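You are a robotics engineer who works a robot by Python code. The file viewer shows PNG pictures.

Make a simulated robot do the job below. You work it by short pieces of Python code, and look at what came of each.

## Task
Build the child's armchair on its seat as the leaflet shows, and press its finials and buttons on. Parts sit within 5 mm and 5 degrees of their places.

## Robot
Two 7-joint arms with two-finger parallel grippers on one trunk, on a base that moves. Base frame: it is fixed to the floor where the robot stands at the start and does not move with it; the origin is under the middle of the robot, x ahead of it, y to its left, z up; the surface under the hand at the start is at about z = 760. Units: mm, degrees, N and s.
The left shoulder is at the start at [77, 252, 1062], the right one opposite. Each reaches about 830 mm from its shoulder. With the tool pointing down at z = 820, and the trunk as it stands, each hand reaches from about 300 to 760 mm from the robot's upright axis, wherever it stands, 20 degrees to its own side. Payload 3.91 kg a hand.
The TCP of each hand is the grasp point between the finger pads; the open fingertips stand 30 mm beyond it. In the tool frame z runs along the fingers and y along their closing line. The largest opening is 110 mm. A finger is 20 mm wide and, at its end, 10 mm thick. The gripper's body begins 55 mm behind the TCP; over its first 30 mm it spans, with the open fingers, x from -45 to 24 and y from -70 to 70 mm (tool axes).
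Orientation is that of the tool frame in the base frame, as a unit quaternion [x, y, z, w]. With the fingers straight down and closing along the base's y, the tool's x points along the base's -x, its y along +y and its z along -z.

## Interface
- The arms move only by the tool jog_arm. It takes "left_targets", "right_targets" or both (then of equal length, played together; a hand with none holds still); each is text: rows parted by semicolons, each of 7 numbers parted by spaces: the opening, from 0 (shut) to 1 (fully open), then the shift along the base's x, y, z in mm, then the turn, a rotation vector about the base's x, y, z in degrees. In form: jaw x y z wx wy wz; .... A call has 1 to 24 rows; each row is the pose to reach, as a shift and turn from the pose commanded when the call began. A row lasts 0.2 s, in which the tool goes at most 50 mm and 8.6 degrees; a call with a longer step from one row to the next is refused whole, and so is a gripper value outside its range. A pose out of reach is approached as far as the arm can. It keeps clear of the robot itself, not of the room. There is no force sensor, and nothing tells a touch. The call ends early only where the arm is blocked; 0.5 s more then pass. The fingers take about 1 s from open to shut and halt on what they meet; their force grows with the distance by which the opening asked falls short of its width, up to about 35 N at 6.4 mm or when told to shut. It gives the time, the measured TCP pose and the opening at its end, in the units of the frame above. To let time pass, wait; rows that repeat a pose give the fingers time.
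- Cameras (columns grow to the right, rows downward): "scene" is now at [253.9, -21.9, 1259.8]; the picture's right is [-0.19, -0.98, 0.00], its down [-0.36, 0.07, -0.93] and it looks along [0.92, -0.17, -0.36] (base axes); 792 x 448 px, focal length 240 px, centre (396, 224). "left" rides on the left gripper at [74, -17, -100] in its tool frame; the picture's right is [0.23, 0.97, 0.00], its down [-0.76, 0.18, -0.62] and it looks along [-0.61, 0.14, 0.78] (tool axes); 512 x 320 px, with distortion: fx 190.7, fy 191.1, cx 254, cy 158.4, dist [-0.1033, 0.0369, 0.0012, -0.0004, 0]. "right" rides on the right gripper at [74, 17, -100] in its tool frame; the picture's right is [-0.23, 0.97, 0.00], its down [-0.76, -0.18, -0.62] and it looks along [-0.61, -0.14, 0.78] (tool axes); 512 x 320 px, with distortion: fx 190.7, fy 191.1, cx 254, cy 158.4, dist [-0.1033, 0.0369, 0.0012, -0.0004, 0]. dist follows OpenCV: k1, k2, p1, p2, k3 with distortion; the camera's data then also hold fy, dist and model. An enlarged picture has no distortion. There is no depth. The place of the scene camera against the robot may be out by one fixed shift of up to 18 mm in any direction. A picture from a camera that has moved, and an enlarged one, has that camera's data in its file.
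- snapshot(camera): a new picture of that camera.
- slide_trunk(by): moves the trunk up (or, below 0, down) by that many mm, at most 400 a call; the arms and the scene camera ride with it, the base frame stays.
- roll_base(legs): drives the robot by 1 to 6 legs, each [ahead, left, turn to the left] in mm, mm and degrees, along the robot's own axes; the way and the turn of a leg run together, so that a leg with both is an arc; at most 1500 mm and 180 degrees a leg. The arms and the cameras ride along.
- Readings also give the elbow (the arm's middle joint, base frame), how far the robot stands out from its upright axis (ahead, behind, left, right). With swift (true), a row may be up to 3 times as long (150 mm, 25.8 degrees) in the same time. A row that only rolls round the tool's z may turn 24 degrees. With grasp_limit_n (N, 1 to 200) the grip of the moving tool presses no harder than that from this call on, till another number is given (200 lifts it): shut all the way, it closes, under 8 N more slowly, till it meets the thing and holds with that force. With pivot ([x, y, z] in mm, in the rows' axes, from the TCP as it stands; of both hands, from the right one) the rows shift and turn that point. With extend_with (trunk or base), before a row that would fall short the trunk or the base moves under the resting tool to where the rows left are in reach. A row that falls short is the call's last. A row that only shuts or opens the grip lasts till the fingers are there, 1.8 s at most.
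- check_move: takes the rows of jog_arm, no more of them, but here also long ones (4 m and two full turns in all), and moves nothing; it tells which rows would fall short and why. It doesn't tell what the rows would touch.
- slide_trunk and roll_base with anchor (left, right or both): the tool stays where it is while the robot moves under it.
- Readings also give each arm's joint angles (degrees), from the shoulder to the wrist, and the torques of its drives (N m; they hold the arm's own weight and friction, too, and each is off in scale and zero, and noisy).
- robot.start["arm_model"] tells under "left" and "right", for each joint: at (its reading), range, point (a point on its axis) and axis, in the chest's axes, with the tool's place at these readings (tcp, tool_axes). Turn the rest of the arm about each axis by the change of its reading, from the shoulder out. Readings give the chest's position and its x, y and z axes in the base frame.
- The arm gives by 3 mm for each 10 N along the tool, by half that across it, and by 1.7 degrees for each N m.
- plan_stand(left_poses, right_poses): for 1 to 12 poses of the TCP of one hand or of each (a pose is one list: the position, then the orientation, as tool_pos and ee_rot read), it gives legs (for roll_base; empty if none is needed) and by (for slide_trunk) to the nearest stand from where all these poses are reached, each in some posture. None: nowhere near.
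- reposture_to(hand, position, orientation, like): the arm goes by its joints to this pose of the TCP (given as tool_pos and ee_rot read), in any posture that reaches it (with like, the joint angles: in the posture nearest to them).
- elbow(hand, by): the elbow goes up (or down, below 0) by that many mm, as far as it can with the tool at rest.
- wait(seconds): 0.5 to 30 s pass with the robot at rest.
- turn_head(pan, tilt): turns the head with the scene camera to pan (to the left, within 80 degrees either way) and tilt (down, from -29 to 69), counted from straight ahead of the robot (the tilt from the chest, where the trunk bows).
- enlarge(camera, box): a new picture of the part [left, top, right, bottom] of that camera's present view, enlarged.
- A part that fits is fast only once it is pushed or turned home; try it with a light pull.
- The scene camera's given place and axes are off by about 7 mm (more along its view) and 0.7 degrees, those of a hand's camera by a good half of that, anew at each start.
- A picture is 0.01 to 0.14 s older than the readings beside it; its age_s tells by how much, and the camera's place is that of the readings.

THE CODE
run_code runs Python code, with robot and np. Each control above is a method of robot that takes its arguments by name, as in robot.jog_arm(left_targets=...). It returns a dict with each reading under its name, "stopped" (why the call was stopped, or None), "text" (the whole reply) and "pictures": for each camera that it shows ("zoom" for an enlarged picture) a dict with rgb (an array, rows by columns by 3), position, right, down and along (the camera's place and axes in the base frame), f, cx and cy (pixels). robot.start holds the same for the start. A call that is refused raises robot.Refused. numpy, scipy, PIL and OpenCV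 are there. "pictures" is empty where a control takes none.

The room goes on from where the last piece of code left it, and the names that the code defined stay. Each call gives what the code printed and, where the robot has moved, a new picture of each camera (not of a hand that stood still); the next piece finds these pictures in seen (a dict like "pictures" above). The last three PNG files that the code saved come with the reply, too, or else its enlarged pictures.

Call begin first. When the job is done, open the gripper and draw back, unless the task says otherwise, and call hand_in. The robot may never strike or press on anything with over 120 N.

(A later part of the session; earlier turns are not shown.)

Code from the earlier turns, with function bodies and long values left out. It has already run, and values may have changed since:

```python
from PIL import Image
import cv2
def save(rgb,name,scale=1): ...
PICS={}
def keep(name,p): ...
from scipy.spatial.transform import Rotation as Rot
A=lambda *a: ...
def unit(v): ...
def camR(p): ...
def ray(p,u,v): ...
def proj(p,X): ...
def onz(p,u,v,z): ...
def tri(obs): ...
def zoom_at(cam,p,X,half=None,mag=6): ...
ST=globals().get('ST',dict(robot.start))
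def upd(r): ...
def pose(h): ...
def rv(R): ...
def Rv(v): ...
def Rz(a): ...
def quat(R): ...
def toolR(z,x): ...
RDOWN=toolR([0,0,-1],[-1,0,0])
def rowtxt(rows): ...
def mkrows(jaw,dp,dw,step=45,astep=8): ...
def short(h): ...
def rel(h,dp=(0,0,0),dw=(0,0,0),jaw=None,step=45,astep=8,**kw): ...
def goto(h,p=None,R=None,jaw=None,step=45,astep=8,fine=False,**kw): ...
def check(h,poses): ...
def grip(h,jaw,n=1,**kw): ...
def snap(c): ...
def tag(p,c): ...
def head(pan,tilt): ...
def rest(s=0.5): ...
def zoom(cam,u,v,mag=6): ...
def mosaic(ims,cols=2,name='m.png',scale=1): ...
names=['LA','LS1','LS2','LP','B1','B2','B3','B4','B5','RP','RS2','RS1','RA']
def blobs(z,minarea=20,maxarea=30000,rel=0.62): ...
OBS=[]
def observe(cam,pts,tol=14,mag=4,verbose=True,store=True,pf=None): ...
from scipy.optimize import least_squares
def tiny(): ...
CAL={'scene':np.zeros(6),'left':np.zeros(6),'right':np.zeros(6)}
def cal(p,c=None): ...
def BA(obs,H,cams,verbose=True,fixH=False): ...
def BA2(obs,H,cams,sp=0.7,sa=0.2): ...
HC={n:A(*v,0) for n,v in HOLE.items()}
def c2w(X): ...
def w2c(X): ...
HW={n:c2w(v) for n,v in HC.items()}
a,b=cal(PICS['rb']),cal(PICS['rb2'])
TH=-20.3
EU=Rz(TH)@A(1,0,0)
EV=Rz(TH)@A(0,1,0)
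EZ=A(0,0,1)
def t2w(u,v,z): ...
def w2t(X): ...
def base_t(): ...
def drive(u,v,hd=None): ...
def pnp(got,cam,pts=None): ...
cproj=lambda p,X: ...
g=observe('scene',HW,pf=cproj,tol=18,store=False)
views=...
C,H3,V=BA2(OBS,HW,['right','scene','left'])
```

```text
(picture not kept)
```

```python
CAL.update(C)
def fitC(Hw):
    ns=[n for n in Hw if n in HC]; P=np.array([Hw[n] for n in ns]); Q=np.array([HC[n] for n in ns])
    r,_=Rot.align_vectors(P-P.mean(0),Q-Q.mean(0)); R=r.as_matrix(); return R,P.mean(0)-R@Q.mean(0)
RC,OC=fitC(H3); HW={n:c2w(v) for n,v in HC.items()}; NC=RC[:,2]; print(RC,OC)
CAMT={}
for h in ('left','right'):
    p=cal(snap(h)); tp,tR=pose(h); CAMT[h]=(tR.T@(p['position']-tp),tR.T@camR(p)); print(h,CAMT[h])
ims=[]
for n in ['LS1','LA','LP','B2']:
    R=RC@Rz(-30)@Rv([0,-1,0])@RDOWN
    p=HW[n]+NC*190-R@CAMT['left'][0]
    c=check('left',[(p,R)]); print(c)
    if 'every row' not in c: continue
    goto('left',p,R,fine=True); rest()
    q=cal(snap('left')); u,v=proj(q,HW[n])[0]; z=zoom('left',u,v,10); zc=cal(z)
    print(n,(u,v),w2c(zc['position'])-HC[n],proj(zc,[HW[n],HW[n]-25*NC]))
    im=np.clip((z['rgb']/255.)**0.55*255,0,255).astype(np.uint8); ims.append(im)
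mosaic(ims)
```

```text
[[ 0.98  0.15  0.1 ]
 [-0.15  0.99 -0.02]
 [-0.11  0.    0.99]] [ 601.24 -474.93  937.94]
left (array([ 74.29, -15.  , -98.62]), array([[ 0.23, -0.76, -0.6 ],
       [ 0.97,  0.18,  0.15],
       [-0.01, -0.62,  0.78]]))
right (array([  69.93,   16.78, -100.37]), array([[-0.22, -0.76, -0.61],
       [ 0.98, -0.18, -0.13],
       [-0.01, -0.62,  0.79]]))
every row is in reach
LS1 (np.float64(251.40517012719621), np.float64(8.821790574882584)) [  1.21   2.39 189.93] [[256.15  90.77]
 [259.63  91.58]]
every row is in reach
LA (np.float64(252.59642251985696), np.float64(11.705229948993292)) [ -0.18   0.08 190.83] [[255.64 119.62]
 [255.66 119.29]]
left hand would fall short: row 1 (row 1: the arm is stretched; short by 64.0 mm and 0.0 degrees; no clear posture reaches the last pose from here; it does with the base 200.0 mm ahead and 0.0 to the left; it does with the tool turned by [-19.0, -23.0, 2.0] degrees about the base axes; with extend_with the robot looks for a place from which the rows are in reach)
left hand would fall short: row 1 (row 1: the arm would meet the robot's body; short by 126.0 mm and 0.0 degrees; no clear posture reaches the last pose from here; it does with the base 200.0 mm ahead and 0.0 to the left; with extend_with the robot looks for a place from which the rows are in reach)
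at 86 s; pictures: scene, left, m.png
```

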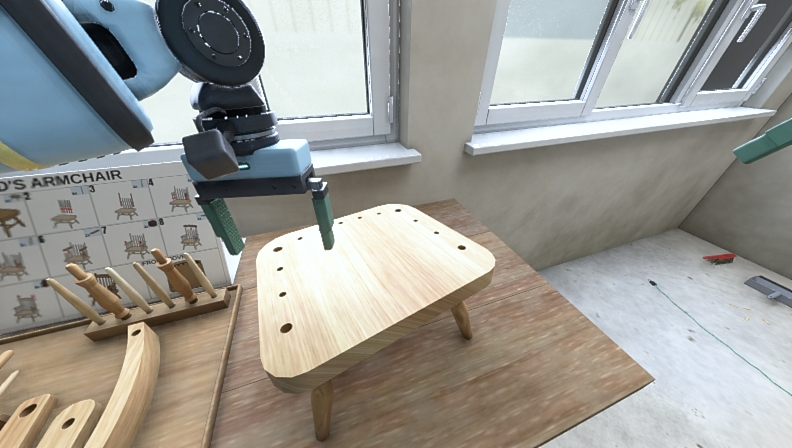

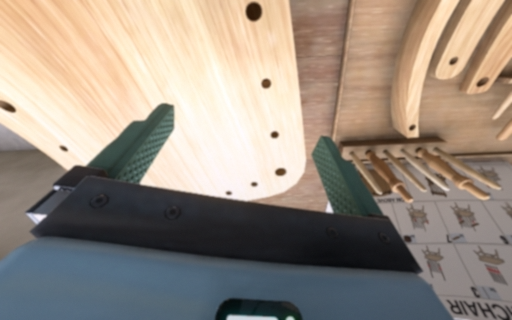

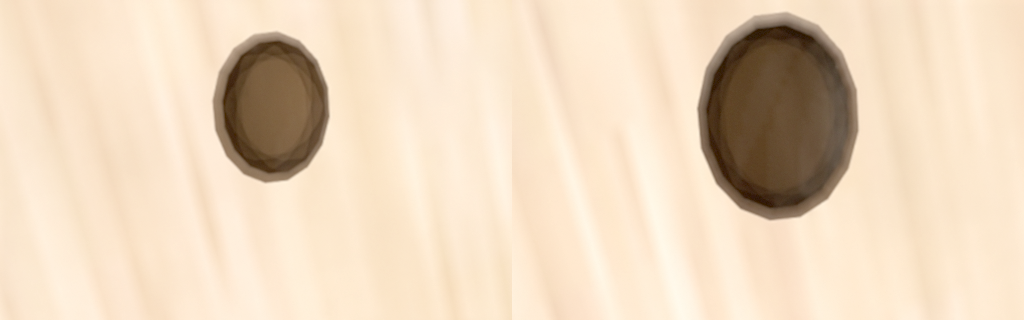

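```python
AM=robot.start['arm_model']
def fk_chest(h,q):
    m=AM[h]; R=np.eye(3); t=np.zeros(3); pts=[]; axs=[]
    for i in range(7):
        a=unit(m['axis'][i]); p=A(m['point'][i]); pts.append(R@p+t); axs.append(R@a)
        Ri=Rv(a*(q[i]-m['at'][i])); t=t+R@(p-Ri@p); R=R@Ri
    return R@A(m['tcp'])+t,R@np.array(m['tool_axes']).T,np.array(pts),np.array(axs)
def chest(): return A(ST['chest position']),np.array(ST['chest axes']).T
def fk(h,q,ch=None):
    cp,cR=ch or chest(); p,R,pts,axs=fk_chest(h,q); return cp+cR@p,cR@R,cp+pts@cR.T,axs@cR.T
def ik(h,p,R,q0=None,ch=None,wq=0.01):
    rg=np.array(AM[h]['range']); q0=np.clip(A(q0 if q0 is not None else ST[h+'_joint angles']),rg[:,0]+.1,rg[:,1]-.1)
    def f(q):
        pp,RR,_,_=fk(h,q,ch); return np.r_[pp-p,rv(RR@R.T)*4,(q-q0)*wq]
    s=least_squares(f,q0,bounds=(rg[:,0],rg[:,1]),max_nfev=60); return s.x,np.linalg.norm(s.fun[:6])
for h in ('left','right'):
    p,R,pts,_=fk(h,ST[h+'_joint angles']); print(p-pose(h)[0],rv(R@pose(h)[1].T),pts[3],ST[h+'_elbow'])
RT=Rz(TH)@RDOWN
goto('left',t2w(560,50,1100),RT)
drive(80,200)
goto('left',t2w(620,430,960),RT@np.eye(3)); print(head(15,45)); rest(); print(short('left'))
a=keep('rk_l',snap('left')); b=keep('rk_s',snap('scene'))
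z=keep('rk_sz',zoom('scene',*cproj(b,t2w(600,430,790))[0],2.2)); save(z['rgb'],'a.png',2)
```

```text
[-0.08  0.22  1.18] [-0.1   0.1   0.01] [ 483.03  -49.99 1173.71] [484.2, -51.8, 1173.0]
[ 1.24 -0.73  0.67] [-0.06 -0.12  0.01] [-201.22 -645.16 1247.39] [-200.1, -646.7, 1249.9]
base (array([ 79.11, 201.78]), -20.7) None head pan, tilt: [-20.0, 34.9]
[15.0, 45.0]
left p=[729.2 186.  958.8] z=[ 0.  0. -1.] x=[-0.94  0.35  0.  ] w=110.0 q=[136.9, 43.3, -95.4, 97.0, 101.1, -93.3, 53.6] elbow=[613.5, 471.8, 1124.7]
at 94 s; pictures: scene, right, left, a.png
```

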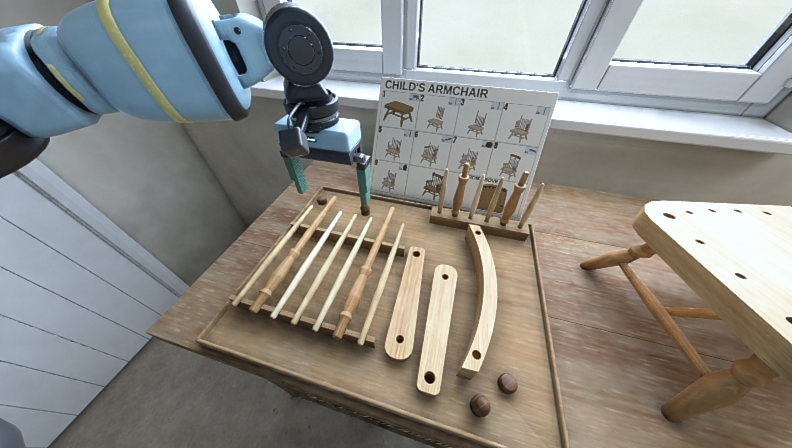

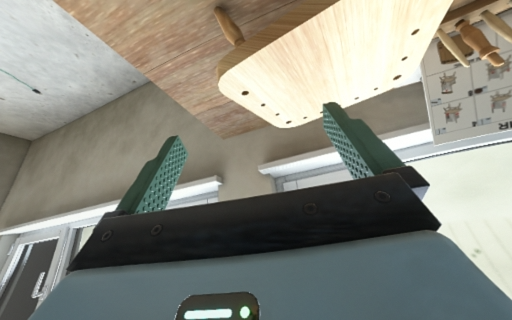

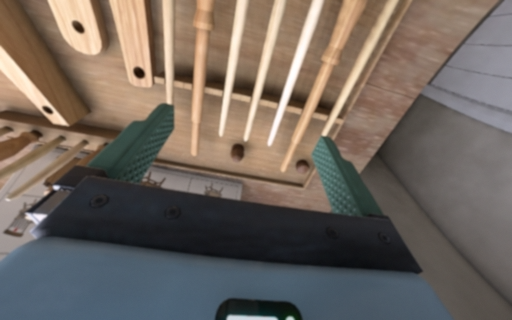

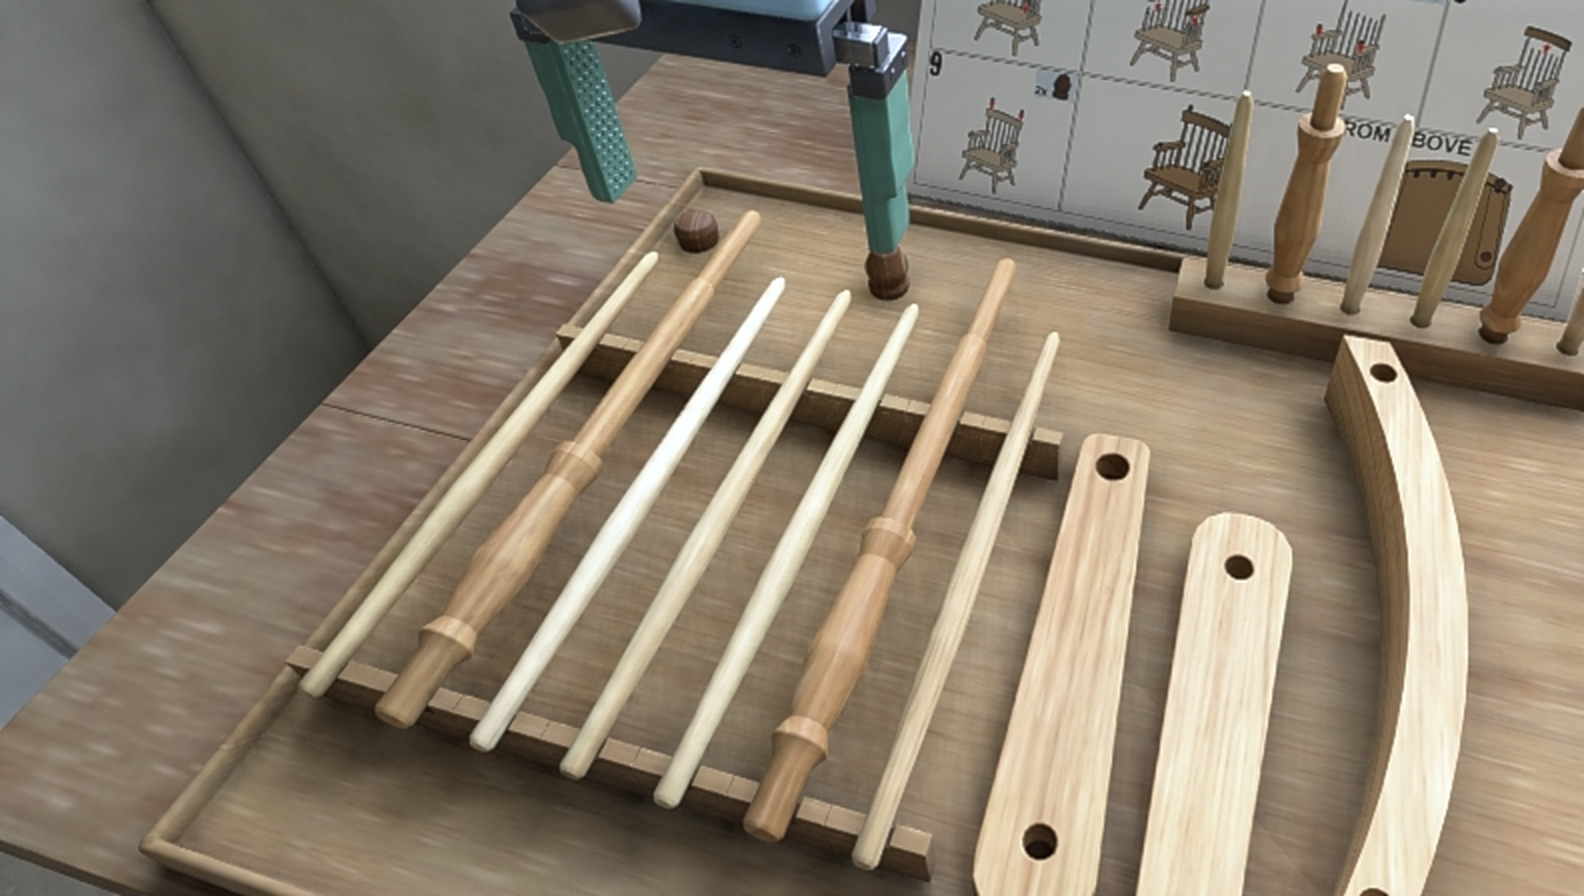

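```python
goto('left',t2w(500,450,940),RT); rest(); print(short('left'))
a=keep('rk_l2',snap('left'))
z1=keep('rk_z1',zoom('left',*cproj(a,t2w(450,435,795))[0],1.6))
z2=keep('rk_z2',zoom('left',*cproj(a,t2w(740,440,795))[0],2.8))
mosaic([z1,z2],cols=1,name='a.png',scale=2)
```

```text
left p=[626.4 249.  939.4] z=[-0. -0. -1.] x=[-0.94  0.34 -0.  ] w=110.0 q=[140.5, 58.8, -97.4, 125.3, 102.3, -91.2, 66.7] elbow=[579.8, 554.3, 1115.5]
at 96 s; pictures: scene, left, a.png
```

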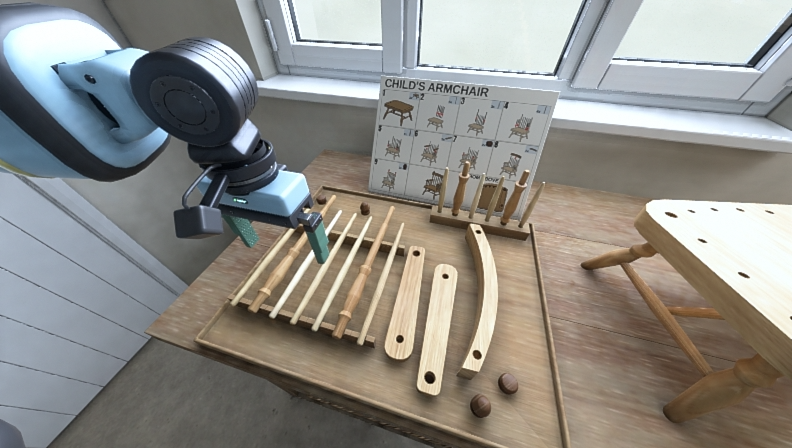

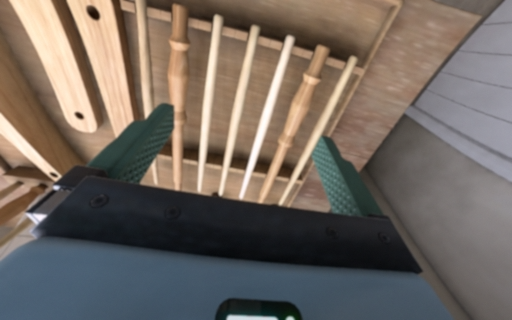

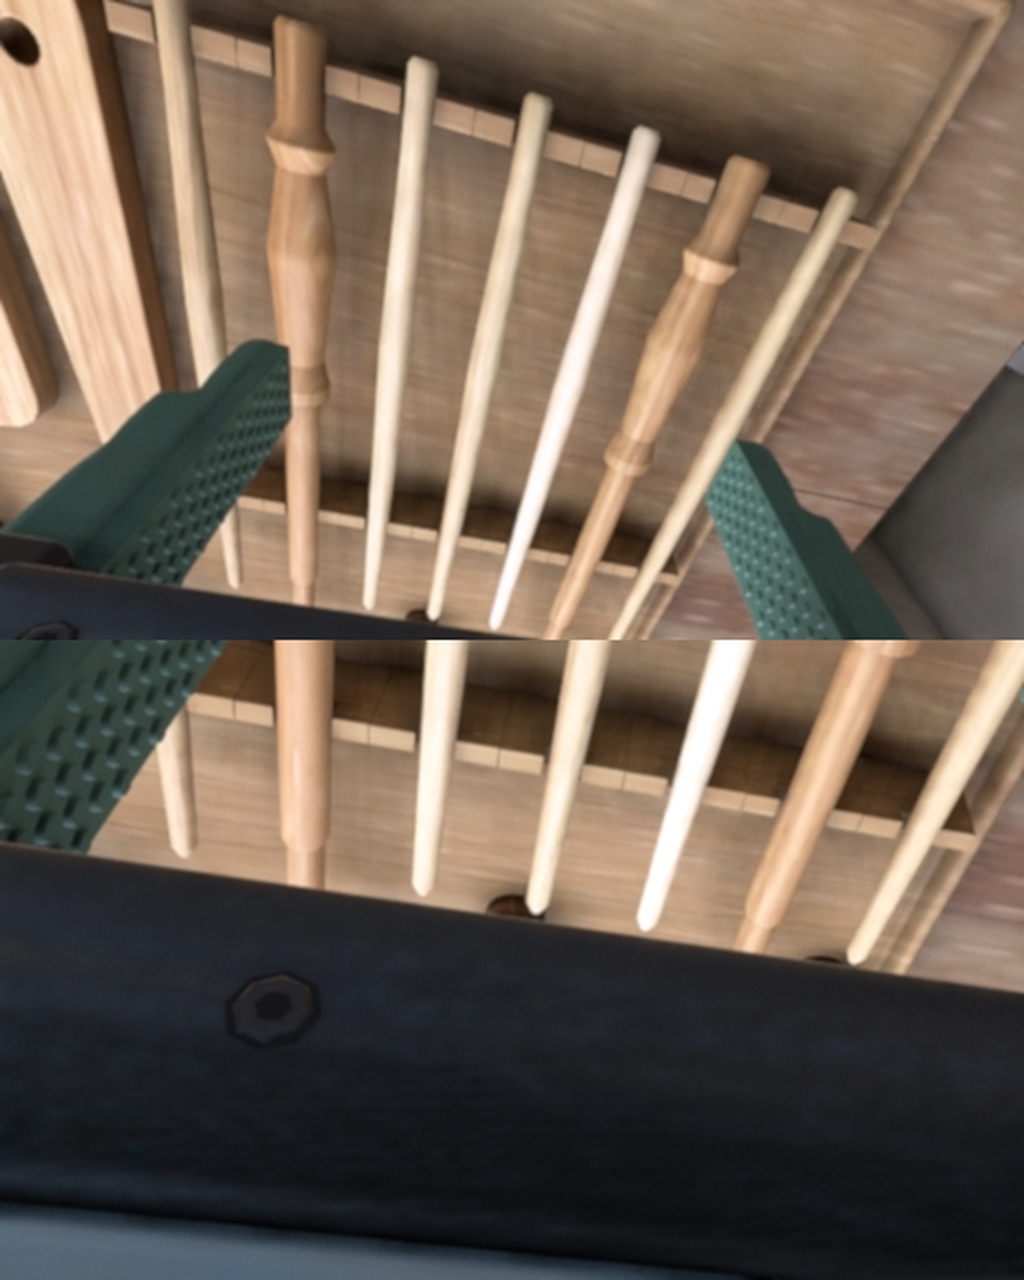

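```python
sz,z1,z2,l1=[cal(PICS[k]) for k in ('rk_sz','rk_z1','rk_z2','rk_l')]
hf=lambda u,v:(u/2-.25,v/2-.25)
sb=[(866,861),(765,831),(667,801),(572,772),(482,745),(394,718),(313,691)]
stp=[(1055,335),(1007,263),(913,307),(845,293),(780,281),(752,214),(652,256)]
lb={1:(300,22),2:(422,60),3:(538,96),4:(647,130),5:(748,160),6:(845,191)}
lt={0:(184,215),2:(423,254),3:(538,272),4:(647,288),6:(857,321)}
lt1={1:(194,154),2:(221,135),3:(245,140),4:(269,145),5:(283,170)}
for i in range(7):
    if i in lb:
        X,e=tri([(sz,*hf(*sb[i])),(z1,*hf(*lb[i]))]); print(i,'bot',w2t(X),e)
    o=[(sz,*hf(*stp[i]))]
    if i in lt: o.append((z2,*hf(*lt[i])))
    if i in lt1: o.append((l1,*lt1[i]))
    X,e=tri(o); print(i,'top',w2t(X),e)
print('rail front top', w2t(onz(sz,*hf(931,838),790)), 'tray',w2t(tri([(sz,*hf(148,845)),(z1,*hf(1003,5))])[0]))
print('armhole',w2t(tri([(sz,*hf(1039,841)),(z1,*hf(16,40))])[0]))
print('rail L top',tri([(sz,*hf(287,662)),(z1,*hf(878,232))]),w2t(tri([(sz,*hf(287,662)),(z1,*hf(878,232))])[0]))
print('finial',w2t(tri([(sz,*hf(887,275)),(l1,237,152)])[0]),'button',w2t(tri([(sz,*hf(696,230)),(l1,302,166)])[0]))
```

```text
0 top [704.47 322.51 801.57] [3.24, 3.24]
1 bot [431.44 362.01 794.81] [3.63, 3.63]
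1 top [753.96 361.79 800.62] [3.21, 3.21]
2 bot [431.59 402.18 795.07] [3.85, 3.85]
2 top [706.03 401.73 802.36] [4.87, 2.26, 2.73]
3 bot [431.84 442.93 794.47] [4.01, 4.01]
3 top [705.85 441.03 803.06] [5.03, 2.02, 3.52]
4 bot [432.41 484.47 791.33] [4.03, 4.03]
4 top [707.1  480.7  801.56] [5.44, 2.02, 3.64]
5 bot [432.51 525.6  790.42] [4.07, 4.07]
5 top [755.18 521.35 800.34] [3.49, 3.49]
6 bot [434.22 570.66 783.89] [3.34, 3.34]
6 top [688.13 550.34 817.3 ] [2.65, 2.65]
rail front top [443.55 303.66 790.  ] tray [367.87 604.9  761.76]
armhole [459.18 263.93 785.  ]
rail L top (array([625.32, 407.36, 773.86]), [3.56, 3.56]) [445.16 599.   773.86]
finial [749.28 434.52 778.25] button [759.55 566.88 773.25]
at 96 s; pictures: none, as the robot has not moved
```

```python
for pt in [(15,45),(0,30),(-25,35),(-60,30)]:
    head(*pt); rest()
    g=observe('scene',HW,pf=cproj,tol=18)
    if len(g)>3: print(pt,pnp(g,'scene'),CAL['scene'])
tiny()
```

```text
scene 7 ['LS1', 'LS2', 'LP', 'B1', 'B2', 'B3', 'B4']
(15, 45) (array([-7.67,  4.75,  9.65, -0.63, -0.59, -0.56]), 0.008631218802838) [-6.8   5.71  8.47 -0.69 -0.55 -0.52]
scene 11 ['LA', 'LS1', 'LS2', 'LP', 'B1', 'B2', 'B3', 'B4', 'B5', 'RP', 'RS1']
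(0, 30) (array([-8.24,  5.95,  9.24, -0.66, -0.61, -0.46]), 0.019908964958449207) [-6.8   5.71  8.47 -0.69 -0.55 -0.52]
scene 13 ['LA', 'LS1', 'LS2', 'LP', 'B1', 'B2', 'RA', 'B3', 'B4', 'B5', 'RP', 'RS2', 'RS1']
(-25, 35) (array([-8.37,  6.57,  7.93, -0.7 , -0.57, -0.53]), 0.03196887101684332) [-6.8   5.71  8.47 -0.69 -0.55 -0.52]
scene 13 ['LA', 'LS1', 'LS2', 'LP', 'B1', 'B2', 'B3', 'B4', 'B5', 'RP', 'RS2', 'RS1', 'RA']
(-60, 30) (array([-7.67,  7.35,  5.77, -0.73, -0.55, -0.56]), 0.053771095612644294) [-6.8   5.71  8.47 -0.69 -0.55 -0.52]
at 103 s; pictures: scene, t.png
```

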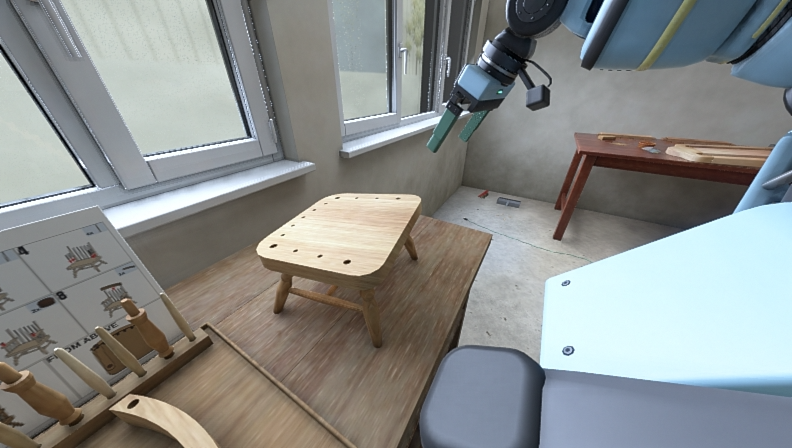

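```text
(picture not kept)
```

```python
def overlay(p,pts,scale=2,lines=(),col=(255,0,0),r=4):
    im=np.array(Image.fromarray(p['rgb']).resize((int(p['rgb'].shape[1]*scale),int(p['rgb'].shape[0]*scale)),Image.LANCZOS))
    if len(pts):
        for u,v in (proj(p,np.array(pts))+.5)*scale-.5:
            if abs(u)<1e4 and abs(v)<1e4: cv2.drawMarker(im,(int(round(u)),int(round(v))),col,cv2.MARKER_CROSS,2*r+1,1)
    for L in lines:
        q=(proj(p,np.array(L))+.5)*scale-.5
        cv2.polylines(im,[np.round(q*16).astype(np.int32)],False,(0,0,255),1,cv2.LINE_AA,4)
    return im
pts=[t2w(431.6,362+40.3*i,795) for i in range(-1,6)]+[t2w(706,362+40*i,802) for i in range(-1,6)]
save(overlay(sz,pts,1.5),'a.png'); save(overlay(z1,pts),'b.png')
print({k:v for k,v in PICS['rk_sz'].items() if k!='rgb'},{k:v for k,v in PICS['rk_s'].items() if k!='rgb'})
```

```text
{'position': array([ 374.8,  101.7, 1214.8]), 'right': array([-0.1, -1. ,  0. ]), 'down': array([-0.7 ,  0.07, -0.71]), 'along': array([ 0.7 , -0.07, -0.71]), 'f': 528.3, 'cx': 511.2, 'cy': 167.4, 'age_s': 0.035, 'cam': 'scene', 'base': [144.1, 161.5, -20.7], 'head': [15.0, 45.0], 'chest': [202.7, 138.4, 1074.5]} {'position': array([ 374.8,  101.7, 1214.8]), 'right': array([-0.1, -1. ,  0. ]), 'down': array([-0.7 ,  0.07, -0.71]), 'along': array([ 0.7 , -0.07, -0.71]), 'f': 240.2, 'cx': 396.0, 'cy': 224.0, 'age_s': 0.035, 'cam': 'scene', 'base': [144.1, 161.5, -20.7], 'head': [15.0, 45.0], 'chest': [202.7, 138.4, 1074.5]}
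at 103 s; pictures: a.png, b.png
```

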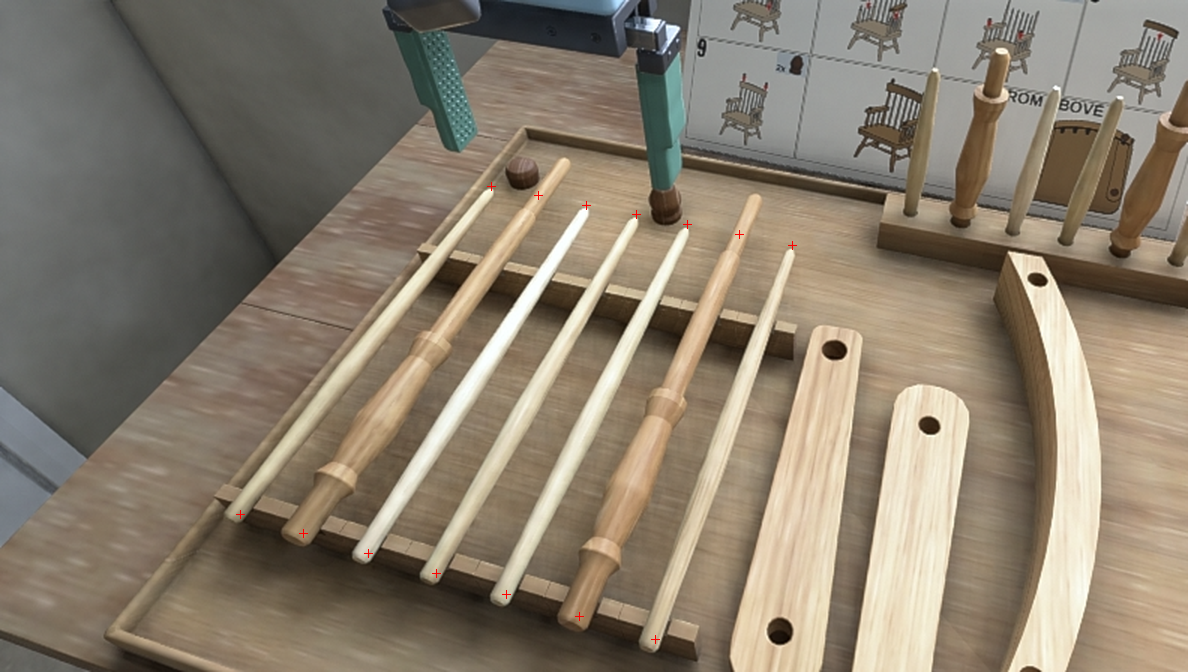

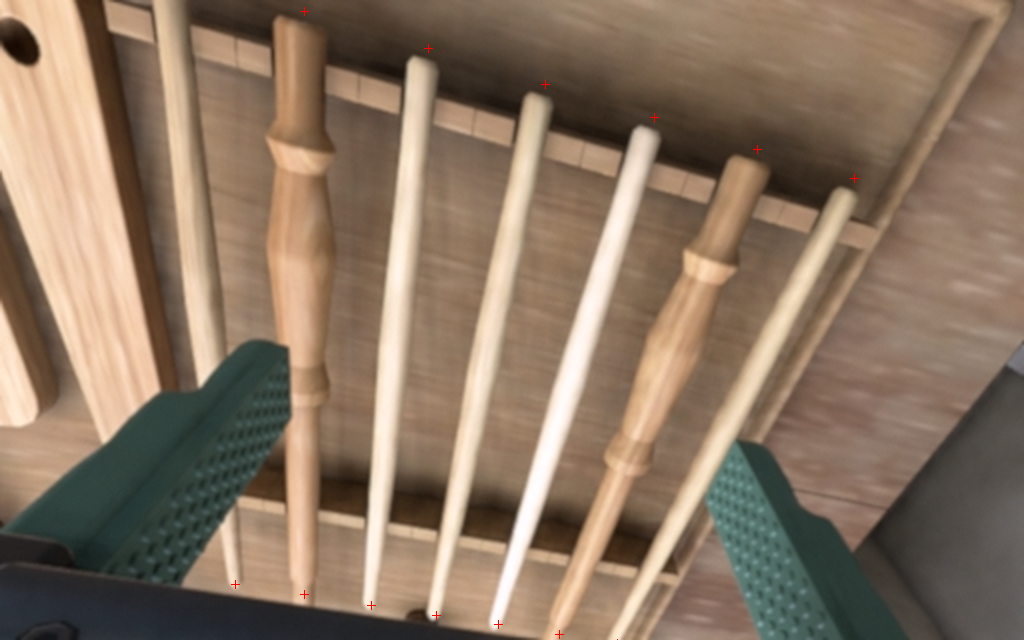

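```python
tp,tR=PICS['rk_l']['tool']
fp=[tp+tR@A(x,y,30) for x in(-10,10) for y in (-55,55)]
save(overlay(sz,fp,2)[0:300,450:1000],'a.png',2)
print(head(15,45)); rest()
b=snap('scene'); print({k:v for k,v in b.items() if k!='rgb'})
z=zoom('scene',*cproj(b,t2w(600,430,790))[0],2.2)
tp,tR=pose('left'); fp=[tp+tR@A(x,y,30) for x in(-10,10) for y in (-55,55)]
save(overlay(cal(z),fp+pts,1.5),'b.png')
```

```text
[15.0, 45.1]
{'position': array([ 375.5,  101.3, 1211.6]), 'right': array([-0.1, -1. ,  0. ]), 'down': array([-0.7 ,  0.07, -0.71]), 'along': array([ 0.7 , -0.07, -0.71]), 'f': 240.2, 'cx': 396.0, 'cy': 224.0, 'age_s': 0.025, 'cam': 'scene', 'base': [144.1, 161.5, -20.7], 'head': [15.0, 45.1], 'chest': [201.8, 138.7, 1070.0]}
at 105 s; pictures: scene, a.png, b.png
```

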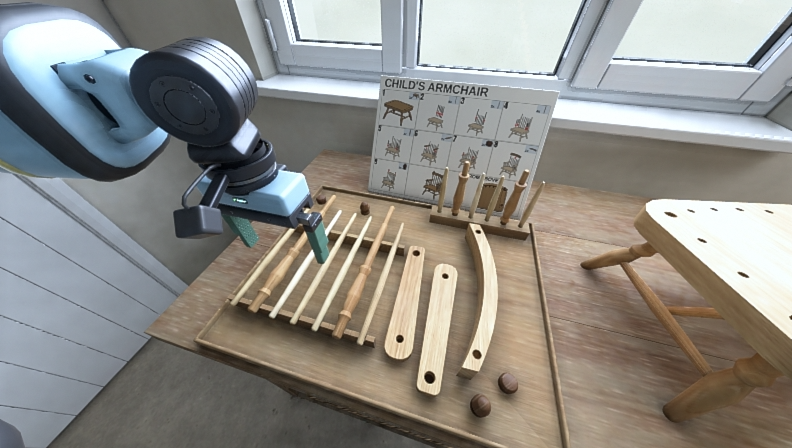

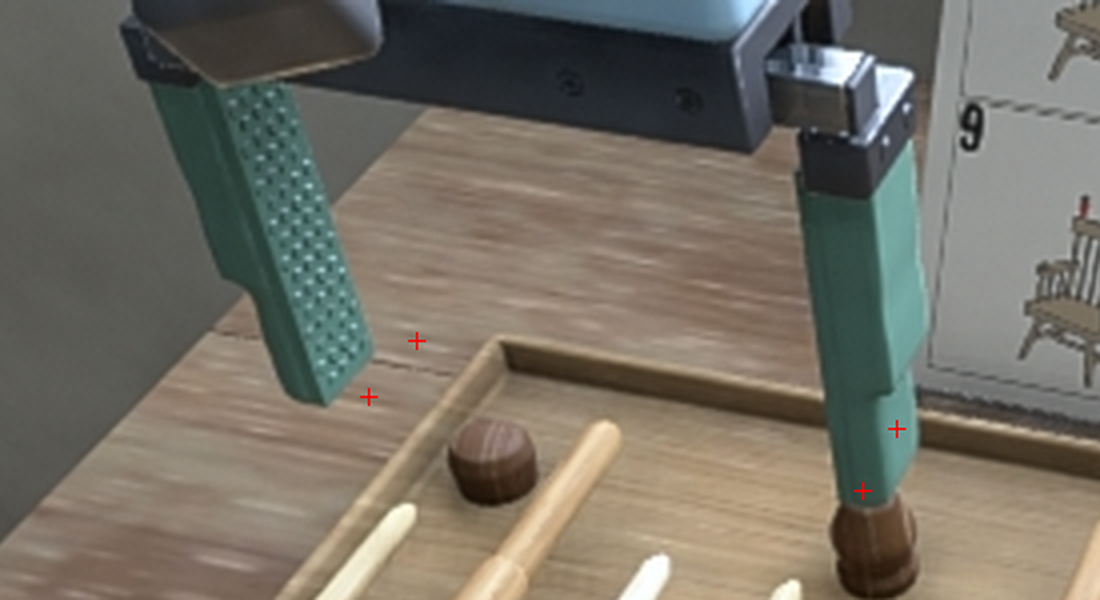

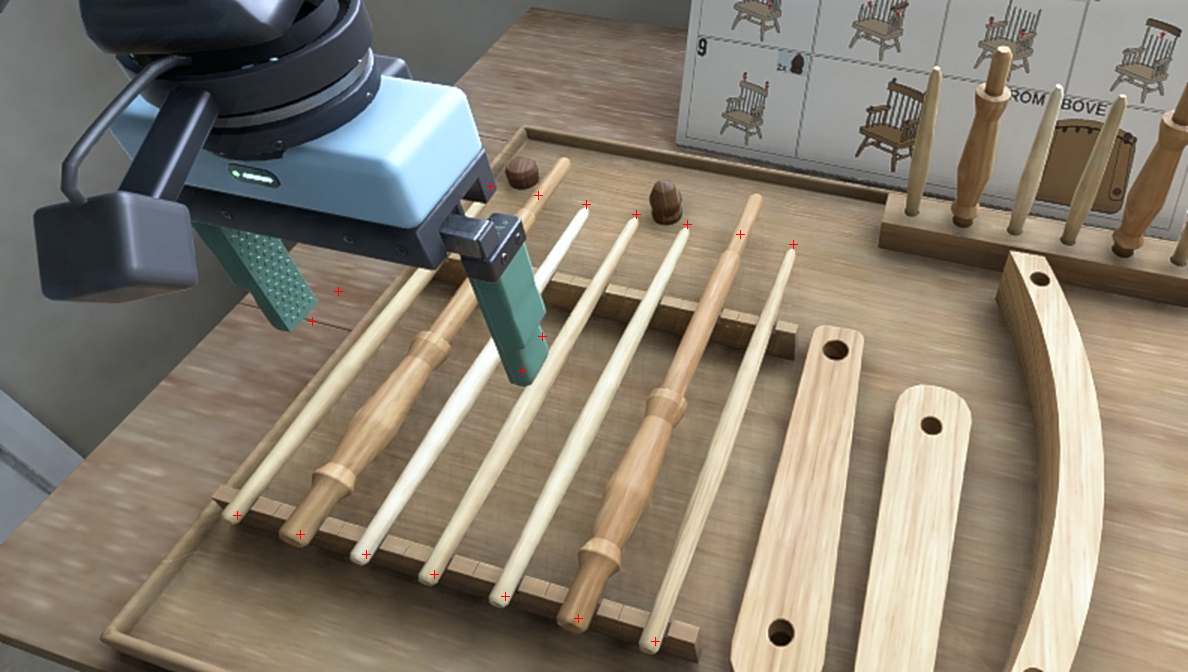

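```python
zc=cal(z); f15=lambda u,v:(u/1.5,v/1.5)
TP={'a1f':onz(zc,*f15(781,632),785),'a1b':onz(zc,*f15(835,349),785),'a2f':onz(zc,*f15(931,425),785),'c2':onz(zc,*f15(1040,279),810),
    'a2b':onz(cal(b),429.5,377,785),'c1':onz(cal(b),477,355,810)}
for k in TP: print(k,w2t(TP[k]))
ALL={**HW,**TP}; N1=len(OBS)
goto('left',t2w(520,420,1000),RT)
for pt in [(15,45),(-10,55),(30,35)]:
    print(head(*pt)); rest(); observe('scene',ALL,pf=cproj,tol=16)
head(0,45)
views=[(t2w(520,280,980),RT),(t2w(560,200,1050),Rz(-40)@RT),(t2w(500,150,1080),Rz(-70)@RT),(t2w(540,330,940),Rz(-30)@RT),(t2w(500,200,1000),Rz(25)@RT)]
for p,R in views:
    c=check('left',[(p,R)]); print(c)
    if 'every row' in c:
        goto('left',p,R); rest(); observe('left',ALL,pf=cproj,tol=16); print(short('left'))
tiny()
```

```text
a1f [454.96 264.21 785.  ]
a1b [635.58 275.35 785.  ]
a2f [594.7 207.2 785. ]
c2 [710.21 152.96 810.  ]
a2b [414.06 207.42 785.  ]
c1 [454.92 145.75 810.  ]
OFF left [-0.52  0.49  3.2 ] 0.358631653931288 head pan, tilt: [15.0, 45.1]
[15.0, 45.1]
scene 13 ['LS1', 'LS2', 'LP', 'B1', 'B2', 'B3', 'B4', 'a1f', 'a2b', 'c1', 'a1b', 'a2f', 'c2']
[-9.9, 55.0]
scene 19 ['LA', 'LS1', 'LS2', 'LP', 'B1', 'B2', 'B3', 'B4', 'B5', 'RP', 'RS2', 'RS1', 'RA', 'a1f', 'a2b', 'c1', 'a1b', 'a2f', 'c2']
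[30.0, 35.0]
scene 4 ['a1f', 'a2f', 'a1b', 'c2']
every row is in reach
left 4 ['a1f', 'a1b', 'a2f', 'c2']
left p=[584.1  82.9 981. ] z=[ 0.  0. -1.] x=[-0.94  0.35 -0.  ] w=110.0 q=[141.3, 28.2, -92.9, 110.8, 107.8, -89.8, 82.3] elbow=[623.9, 388.6, 1163.1]
every row is in reach
left 5 ['LA', 'a1b', 'a2f', 'c2', 'c1']
left p=[ 595.6   -6.7 1047.7] z=[ 0.  0. -1.] x=[-0.5   0.87  0.  ] w=110.0 q=[142.0, 11.7, -85.4, 87.3, 109.2, -99.2, 38.6] elbow=[612.5, 296.6, 1181.0]
every row is in reach
left 4 ['a1b', 'a2f', 'c2', 'c1']
left p=[ 520.3  -31.9 1081.5] z=[ 0. -0. -1.] x=[ 0.01  1.   -0.  ] w=110.0 q=[144.6, 4.3, -78.9, 88.4, 112.5, -102.5, 19.0] elbow=[593.0, 257.7, 1191.3]
every row is in reach
OFF left [ 0.25 -2.66 -1.9 ] 0.29270834594252315 head pan, tilt: [-0.1, 45.0]
left 3 ['a1f', 'a1b', 'a2f']
left p=[620.8 118.9 938.9] z=[-0.01 -0.   -1.  ] x=[-0.64  0.77  0.  ] w=110.0 q=[132.3, 35.7, -91.3, 112.4, 99.8, -91.1, 46.9] elbow=[630.7, 428.4, 1115.4]
every row is in reach
left 5 ['a1f', 'a1b', 'a2f', 'a2b', 'c1']
left p=[ 540.    15.  1000.2] z=[-0.01  0.01 -1.  ] x=[-1.   -0.08  0.01] w=110.0 q=[142.9, 14.6, -91.1, 103.4, 111.0, -89.7, 113.5] elbow=[612.9, 311.4, 1183.4]
at 123 s; pictures: scene, left, t.png
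```

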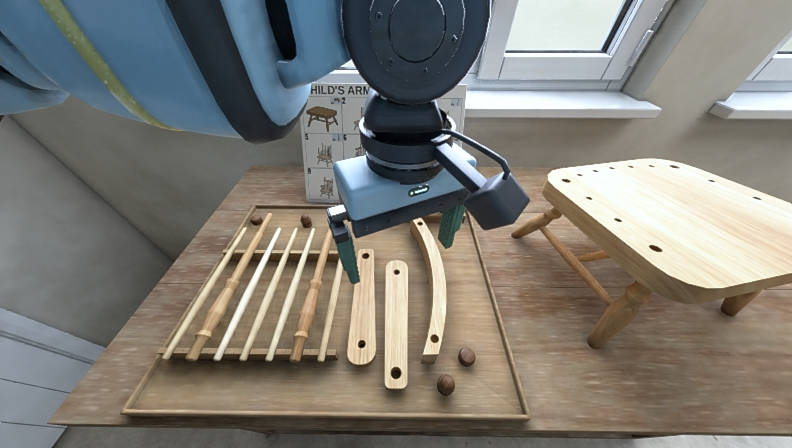

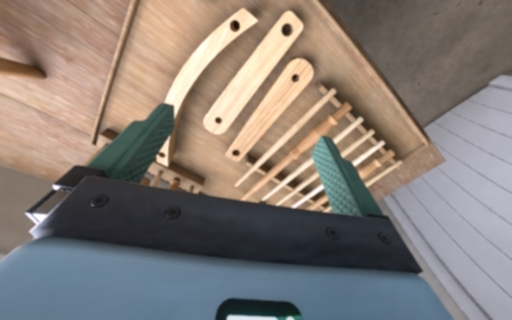

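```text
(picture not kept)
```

```python
C_,H4,V=BA2(OBS,ALL,['right','scene','left'],sp=3,sa=0.3)
print(np.array([H4[n]-HW[n] for n in names]).mean(0))
for k in TP: print(k,w2t(H4[k]))
```

```text
rms 0.02886799074956223 {'right': array([0.48, 0.39, 0.57, 0.26, 0.48, 0.15]), 'scene': array([-7.14,  5.31, 10.3 , -0.57, -0.35, -0.38]), 'left': array([ 2.69, -1.43,  1.44,  0.22,  0.17,  0.1 ])}
(9.6, 'right') [-0.24 -0.37 -1.08 -0.07 -0.    0.07]
(9.6, 'scene') [ 0.77 -0.14  1.    0.01 -0.    0.02]
(10.9, 'right') [ 0.63  0.87  0.67  0.03 -0.09 -0.03]
(12.8, 'right') [ 0.69 -0.47 -0.59  0.01 -0.03  0.02]
(15.9, 'right') [-0.12  0.42  0.05 -0.05  0.03 -0.04]
(18.2, 'right') [-1.42 -1.8   0.73 -0.05 -0.01 -0.07]
(20.5, 'right') [-0.47  0.    0.25 -0.02  0.09  0.15]
(22.3, 'right') [0.8  0.13 0.41 0.03 0.02 0.02]
(24.3, 'right') [-1.64 -0.03  1.74 -0.04 -0.1  -0.04]
(26.8, 'right') [-0.1   1.56 -1.06  0.16 -0.01 -0.11]
(29.6, 'right') [ 1.91 -0.29 -1.06  0.02  0.15  0.04]
(33.8, 'scene') [-0.59  0.93 -0.31 -0.03 -0.02  0.03]
(35.6, 'scene') [-1.01  1.02 -1.24 -0.07 -0.01 -0.03]
(37.5, 'scene') [-0.46 -1.22 -0.11 -0.02  0.02 -0.05]
(39.6, 'scene') [-0.72  2.41 -1.   -0.02 -0.01  0.1 ]
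(41.6, 'scene') [ 1.55 -1.09  1.06  0.04 -0.   -0.02]
(66.3, 'left') [-0.33  1.59  0.17 -0.05  0.12 -0.04]
(67.9, 'left') [-0.45  0.55 -0.64 -0.03  0.05 -0.01]
(69.6, 'left') [ 0.85 -0.04  0.14  0.05  0.05  0.03]
(72.4, 'left') [-1.63  1.16  1.44 -0.05 -0.01 -0.  ]
(76.3, 'left') [ 0.58 -0.47 -0.09 -0.01 -0.08 -0.  ]
(79.1, 'left') [-0.88  2.39  0.76  0.05 -0.02  0.16]
(81.6, 'left') [ 0.23 -0.53  1.05 -0.   -0.08 -0.06]
(97.1, 'scene') [ 0.79 -1.42  1.09  0.02  0.   -0.03]
(98.8, 'scene') [-0.11  0.38  0.86  0.02 -0.02  0.02]
(100.6, 'scene') [-1.21  0.83 -0.41 -0.01 -0.02  0.01]
(102.5, 'scene') [-1.68  2.25 -3.1  -0.06 -0.01  0.02]
(107.4, 'scene') [ 0.8  -1.41  1.23  0.03  0.01 -0.03]
(109.2, 'scene') [-0.58 -1.36  0.33  0.01  0.01 -0.05]
(111.2, 'scene') [ 1.8  -0.71  1.54  0.03  0.01 -0.02]
(114.4, 'left') [ 2.51 -1.96 -1.    0.05  0.01 -0.06]
(116.5, 'left') [-0.75 -1.68 -0.79 -0.04 -0.04 -0.03]
(118.3, 'left') [-1.71  1.06  0.66  0.01 -0.08 -0.05]
(120.4, 'left') [ 0.15 -1.02 -0.94  0.06  0.02 -0.02]
(122.7, 'left') [ 1.69 -1.21 -0.63 -0.01  0.07  0.08]
[-1.08 -1.05  1.09]
a1f [459.62 263.88 784.27]
a1b [640.33 273.86 784.34]
a2f [599.39 206.13 784.31]
c2 [707.99 153.   816.83]
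a2b [418.32 206.89 783.98]
c1 [457.7  147.01 816.03]
at 123 s; pictures: none, as the robot has not moved
```

```python
def BA3(obs,H,cams,sp=0.5,sa=0.06,verbose=True,ss=10):
    ns=sorted({o['name'] for o in obs}); keys=sorted({(o['t'],o['cam']) for o in obs})
    x0=np.concatenate([np.zeros(9*len(cams))]+[H[n] for n in ns]+[np.zeros(6*len(keys))])
    Rs=np.array([camR(o['z']) for o in obs]); Ps=np.array([o['z']['position'] for o in obs])
    D=np.array([[(o['u']+.5-o['z']['cx'])/o['z']['f'],(o['v']+.5-o['z']['cy'])/o['z']['f']] for o in obs])
    ki=np.array([keys.index((o['t'],o['cam'])) for o in obs]); ci=np.array([cams.index(o['cam']) for o in obs]); ni=np.array([ns.index(o['name']) for o in obs])
    Rb=np.array([Rz(o['z']['base'][2]) for o in obs])
    k=9*len(cams); k2=k+3*len(ns)
    def f(x):
        C=x[:k].reshape(-1,9); HH=x[k:k2].reshape(-1,3); V=x[k2:].reshape(-1,6)
        W=HH[ni]-Ps-np.einsum('nij,nj->ni',Rb,C[ci,6:9]+V[ki,:3])
        X=np.einsum('nji,nj->ni',Rs,W)-C[ci,:3]
        X=Rot.from_rotvec(C[ci,3:6]+V[ki,3:],degrees=True).inv().apply(X)
        e=(X[:,:2]/X[:,2:]-D)*(X[:,2]**2/np.linalg.norm(X,axis=1))[:,None]/0.05
        return np.r_[e.ravel(),(C/A(10,10,10,1,1,1,ss,ss,ss)).ravel(),(V/A(sp,sp,sp,sa,sa,sa)).ravel()]
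    s=least_squares(f,x0); x=s.x; C=x[:k].reshape(-1,9); V=x[k2:].reshape(-1,6)
    print('rms',f(x)[:2*len(obs)].std()*0.05,'Vrms',V.std(0)); 
    for c,v in zip(cams,C): print(c,v)
    if verbose:
        for kk,v in zip(keys,V): print(kk,v)
    return dict(zip(cams,C)),dict(zip(ns,x[k:k2].reshape(-1,3))),V
C5,H5,V=BA3(OBS,H4,['right','scene','left'])
print(np.array([H5[n]-HW[n] for n in names]).mean(0))
for k in TP: print(k,w2t(H5[k]))
print(np.linalg.norm(H5['LP']-H5['RP']),np.linalg.norm(H5['c1']-H5['c2']))
```

```text
rms 0.028633286862277604 Vrms [0.38 0.39 0.35 0.03 0.04 0.03]
right [ 2.76 -0.28  3.36  0.28  0.28  0.32 -9.14 -1.18  2.31]
scene [-4.26  4.51  5.96 -0.56 -0.18 -0.27 -0.17  0.57 -3.49]
left [ 4.16 -0.38  3.98  0.28 -0.05  0.23 -8.38 -3.84  1.18]
(9.6, 'right') [-0.54  0.42  0.75 -0.04  0.01  0.08]
(9.6, 'scene') [0.05 0.06 0.02 0.   0.   0.01]
(10.9, 'right') [ 1.14  0.06  0.04  0.01 -0.04 -0.  ]
(12.8, 'right') [ 0.24 -0.03 -0.19 -0.   -0.    0.04]
(15.9, 'right') [-0.13  0.97  0.3   0.    0.03 -0.03]
(18.2, 'right') [-0.45 -0.32 -0.54 -0.01 -0.   -0.02]
(20.5, 'right') [-0.1   0.17 -0.87  0.    0.02  0.06]
(22.3, 'right') [-0.04  0.46 -0.21  0.02  0.02  0.  ]
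(24.3, 'right') [ 0.55 -1.16  0.17 -0.01 -0.12 -0.02]
(26.8, 'right') [-0.19 -1.04  0.33  0.04  0.   -0.12]
(29.6, 'right') [-0.5   0.48  0.24 -0.01  0.07  0.02]
(33.8, 'scene') [-0.04 -0.18 -0.11 -0.01 -0.01  0.  ]
(35.6, 'scene') [-0.03 -0.14 -0.09 -0.02 -0.02 -0.01]
(37.5, 'scene') [ 0.05  0.09  0.1  -0.01 -0.02  0.01]
(39.6, 'scene') [ 0.07 -0.01 -0.22 -0.    0.02 -0.01]
(41.6, 'scene') [-0.07  0.05  0.07  0.02 -0.01  0.  ]
(66.3, 'left') [ 0.5   0.32  0.57 -0.07  0.09 -0.05]
(67.9, 'left') [-0.86  0.03  0.09  0.    0.05 -0.05]
(69.6, 'left') [-0.41  0.27 -0.36  0.03  0.03  0.03]
(72.4, 'left') [-0.37  0.1  -0.16 -0.04 -0.03 -0.01]
(76.3, 'left') [ 0.68 -0.57 -0.64  0.   -0.07  0.  ]
(79.1, 'left') [ 0.37  0.02  1.    0.04 -0.04  0.03]
(81.6, 'left') [ 0.2   0.22 -0.43  0.07 -0.   -0.01]
(97.1, 'scene') [ 0.02  0.09  0.09 -0.    0.01 -0.  ]
(98.8, 'scene') [ 0.07  0.03 -0.07  0.01  0.02 -0.  ]
(100.6, 'scene') [-0.12 -0.1  -0.08  0.   -0.   -0.  ]
(102.5, 'scene') [-0.07  0.06 -0.03 -0.02  0.01 -0.  ]
(107.4, 'scene') [ 0.    0.11  0.07  0.01  0.01 -0.  ]
(109.2, 'scene') [ 0.01 -0.    0.08  0.   -0.01  0.  ]
(111.2, 'scene') [ 0.06 -0.05  0.15  0.01  0.01  0.  ]
(114.4, 'left') [-0.5   0.47 -0.19  0.02  0.02 -0.01]
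(116.5, 'left') [-0.47  0.05 -0.13  0.01 -0.03  0.01]
(118.3, 'left') [ 0.29 -0.4   0.01 -0.04 -0.01  0.01]
(120.4, 'left') [ 0.27  0.01  0.23 -0.03  0.   -0.  ]
(122.7, 'left') [ 0.29 -0.52  0.02  0.01 -0.02  0.05]
[-8.7  -0.71  2.2 ]
a1f [455.28 260.36 785.54]
a1b [635.3  269.53 785.68]
a2f [594.25 202.23 785.7 ]
c2 [702.13 148.88 818.19]
a2b [413.88 203.74 785.37]
c1 [452.81 143.98 817.59]
250.1380799009127 249.3687366242904
at 123 s; pictures: none, as the robot has not moved
```

```python
def BA4(obs,H,cams,sig={'scene':(0.1,0.015),'left':(0.5,0.05),'right':(0.5,0.05)}):
    ns=sorted({o['name'] for o in obs}); keys=sorted({(o['t'],o['cam']) for o in obs})
    x0=np.concatenate([np.zeros(6*len(cams)+3)]+[H[n] for n in ns]+[np.zeros(6*len(keys))])
    Rs=np.array([camR(o['z']) for o in obs]); Ps=np.array([o['z']['position'] for o in obs])
    D=np.array([[(o['u']+.5-o['z']['cx'])/o['z']['f'],(o['v']+.5-o['z']['cy'])/o['z']['f']] for o in obs])
    ki=np.array([keys.index((o['t'],o['cam'])) for o in obs]); ci=np.array([cams.index(o['cam']) for o in obs]); ni=np.array([ns.index(o['name']) for o in obs])
    iss=np.array([o['cam']=='scene' for o in obs])[:,None]; SV=np.array([[sig[c][0]]*3+[sig[c][1]]*3 for t,c in keys])
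    k0=6*len(cams); k=k0+3; k2=k+3*len(ns)
    def f(x):
        C=x[:k0].reshape(-1,6); HH=x[k:k2].reshape(-1,3); V=x[k2:].reshape(-1,6)
        W=HH[ni]-Ps-V[ki,:3]-iss*x[k0:k]
        X=np.einsum('nji,nj->ni',Rs,W)-C[ci,:3]
        X=Rot.from_rotvec(C[ci,3:6]+V[ki,3:],degrees=True).inv().apply(X)
        e=(X[:,:2]/X[:,2:]-D)*(X[:,2]**2/np.linalg.norm(X,axis=1))[:,None]/0.05
        return np.r_[e.ravel(),(C/A(10,10,10,1,1,1)).ravel(),x[k0:k]/15,(V/SV).ravel()]
    s=least_squares(f,x0); x=s.x; C=x[:k0].reshape(-1,6); V=x[k2:].reshape(-1,6)
    print('rms',f(x)[:2*len(obs)].std()*0.05,'shift',x[k0:k])
    for c,v in zip(cams,C): print(c,v,'Vrms',V[[kk[1]==c for kk in keys]].std(0))
    return dict(zip(cams,C)),x[k0:k],dict(zip(ns,x[k:k2].reshape(-1,3))),V
C6,SSH,H6,V=BA4(OBS,H4,['right','scene','left'])
CAL.update(C6)
def cal(p,c=None,w=None):
    c=CAL[p['cam']] if c is None else c
    R=camR(p); q=dict(p); q['position']=A(p['position'])+R@c[:3]+(SSH if p['cam']=='scene' else 0)+(0 if w is None else w)
    R2=R@Rv(c[3:6]); q['right'],q['down'],q['along']=R2.T
    q['cx']=p['cx']-.5; q['cy']=p['cy']-.5
    return q
P=np.array([H6[n] for n in names]); c=P.mean(0); n_=np.linalg.svd(P-c)[2][2]; n_*=np.sign(n_[2])
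ey=unit(H6['LP']+H6['LA']+H6['LS1']+H6['LS2']-H6['RP']-H6['RA']-H6['RS1']-H6['RS2']); ey=unit(ey-n_*(ey@n_)); ex=np.cross(ey,n_)
RC=np.stack([ex,ey,n_],1); OC=(H6['LP']+H6['RP'])/2; NC=n_
print(OC,np.degrees(np.arccos(n_[2])),np.degrees(np.arctan2(ex[1],ex[0])))
for n in names: print(n,w2c(H6[n]))
for k in TP: print(k,w2t(H6[k]))
print(np.linalg.norm(H6['c1']-H6['c2']),np.linalg.norm(H6['a1f']-H6['a1b']),np.linalg.norm(H6['a2f']-H6['a2b']),np.linalg.norm(H6['LA']-H6['LP']))
sz,z1,z2,l1=[cal(PICS[k]) for k in ('rk_sz','rk_z1','rk_z2','rk_l')]
for i in range(7):
    if i in lb:
        X,e=tri([(sz,*hf(*sb[i])),(z1,*hf(*lb[i]))]); print(i,'bot',w2t(X),e)
    o=[(sz,*hf(*stp[i]))]
    if i in lt: o.append((z2,*hf(*lt[i])))
    if i in lt1: o.append((l1,*lt1[i]))
    X,e=tri(o); print(i,'top',w2t(X),e)
print( 'tray',w2t(tri([(sz,*hf(148,845)),(z1,*hf(1003,5))])[0]))
print('rail L top',w2t(tri([(sz,*hf(287,662)),(z1,*hf(878,232))])[0]))
```

```text
rms 0.029293312279134006 shift [ 9.28  1.13 -5.42]
right [2.58 0.29 3.19 0.3  0.28 0.29] Vrms [0.51 0.69 0.46 0.02 0.04 0.05]
scene [-4.31  4.51  5.86 -0.57 -0.18 -0.3 ] Vrms [0.02 0.04 0.03 0.   0.   0.  ]
left [ 4.32 -0.82  4.43  0.29 -0.05  0.2 ] Vrms [0.45 0.46 0.42 0.04 0.04 0.03]
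[ 601.39 -475.06  938.56] 5.99360667583256 -9.129835991211054
LA [-179.98  140.04    0.  ]
LS1 [-119.92  135.      0.  ]
LS2 [-59.93 130.01   0.01]
LP [  0.   125.    -0.01]
B1 [12.69 83.95 -0.01]
B2 [20.46 41.93  0.  ]
B3 [23.05 -0.06  0.  ]
B4 [ 20.45 -42.08  -0.  ]
B5 [ 12.66 -84.04  -0.  ]
RP [  -0.   -125.      0.01]
RS2 [ -59.96 -130.09    0.03]
RS1 [-119.93 -135.13   -0.03]
RA [-179.94 -139.99    0.01]
a1f [463.56 263.98 783.78]
a1b [643.49 273.23 783.9 ]
a2f [602.48 205.94 783.95]
c2 [710.32 152.67 816.44]
a2b [422.2  207.38 783.65]
c1 [461.13 147.68 815.89]
249.24602735861026 180.1695200266853 180.28714556775864 180.60895533649204
0 top [712.37 319.58 797.24] [0.63, 0.63]
1 bot [436.13 362.02 795.59] [0.65, 0.65]
1 top [760.71 359.77 797.18] [0.11, 0.11]
2 bot [436.55 401.83 796.2 ] [0.44, 0.44]
2 top [712.57 400.26 797.87] [0.9, 0.93, 0.6]
3 bot [436.98 441.94 796.5 ] [0.26, 0.26]
3 top [713.13 440.1  798.  ] [0.81, 0.72, 0.38]
4 bot [437.61 482.23 795.16] [0.17, 0.17]
4 top [714.89 480.33 796.2 ] [1.1, 0.7, 0.43]
5 bot [437.58 520.97 797.22] [0.02, 0.02]
5 top [761.81 519.72 798.01] [0.26, 0.26]
6 bot [438.84 561.43 795.71] [0.43, 0.43]
6 top [712.28 559.03 798.78] [0.87, 0.87]
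tray [375.98 592.93 776.63]
rail L top [449.   586.51 788.65]
at 123 s; pictures: none, as the robot has not moved
```

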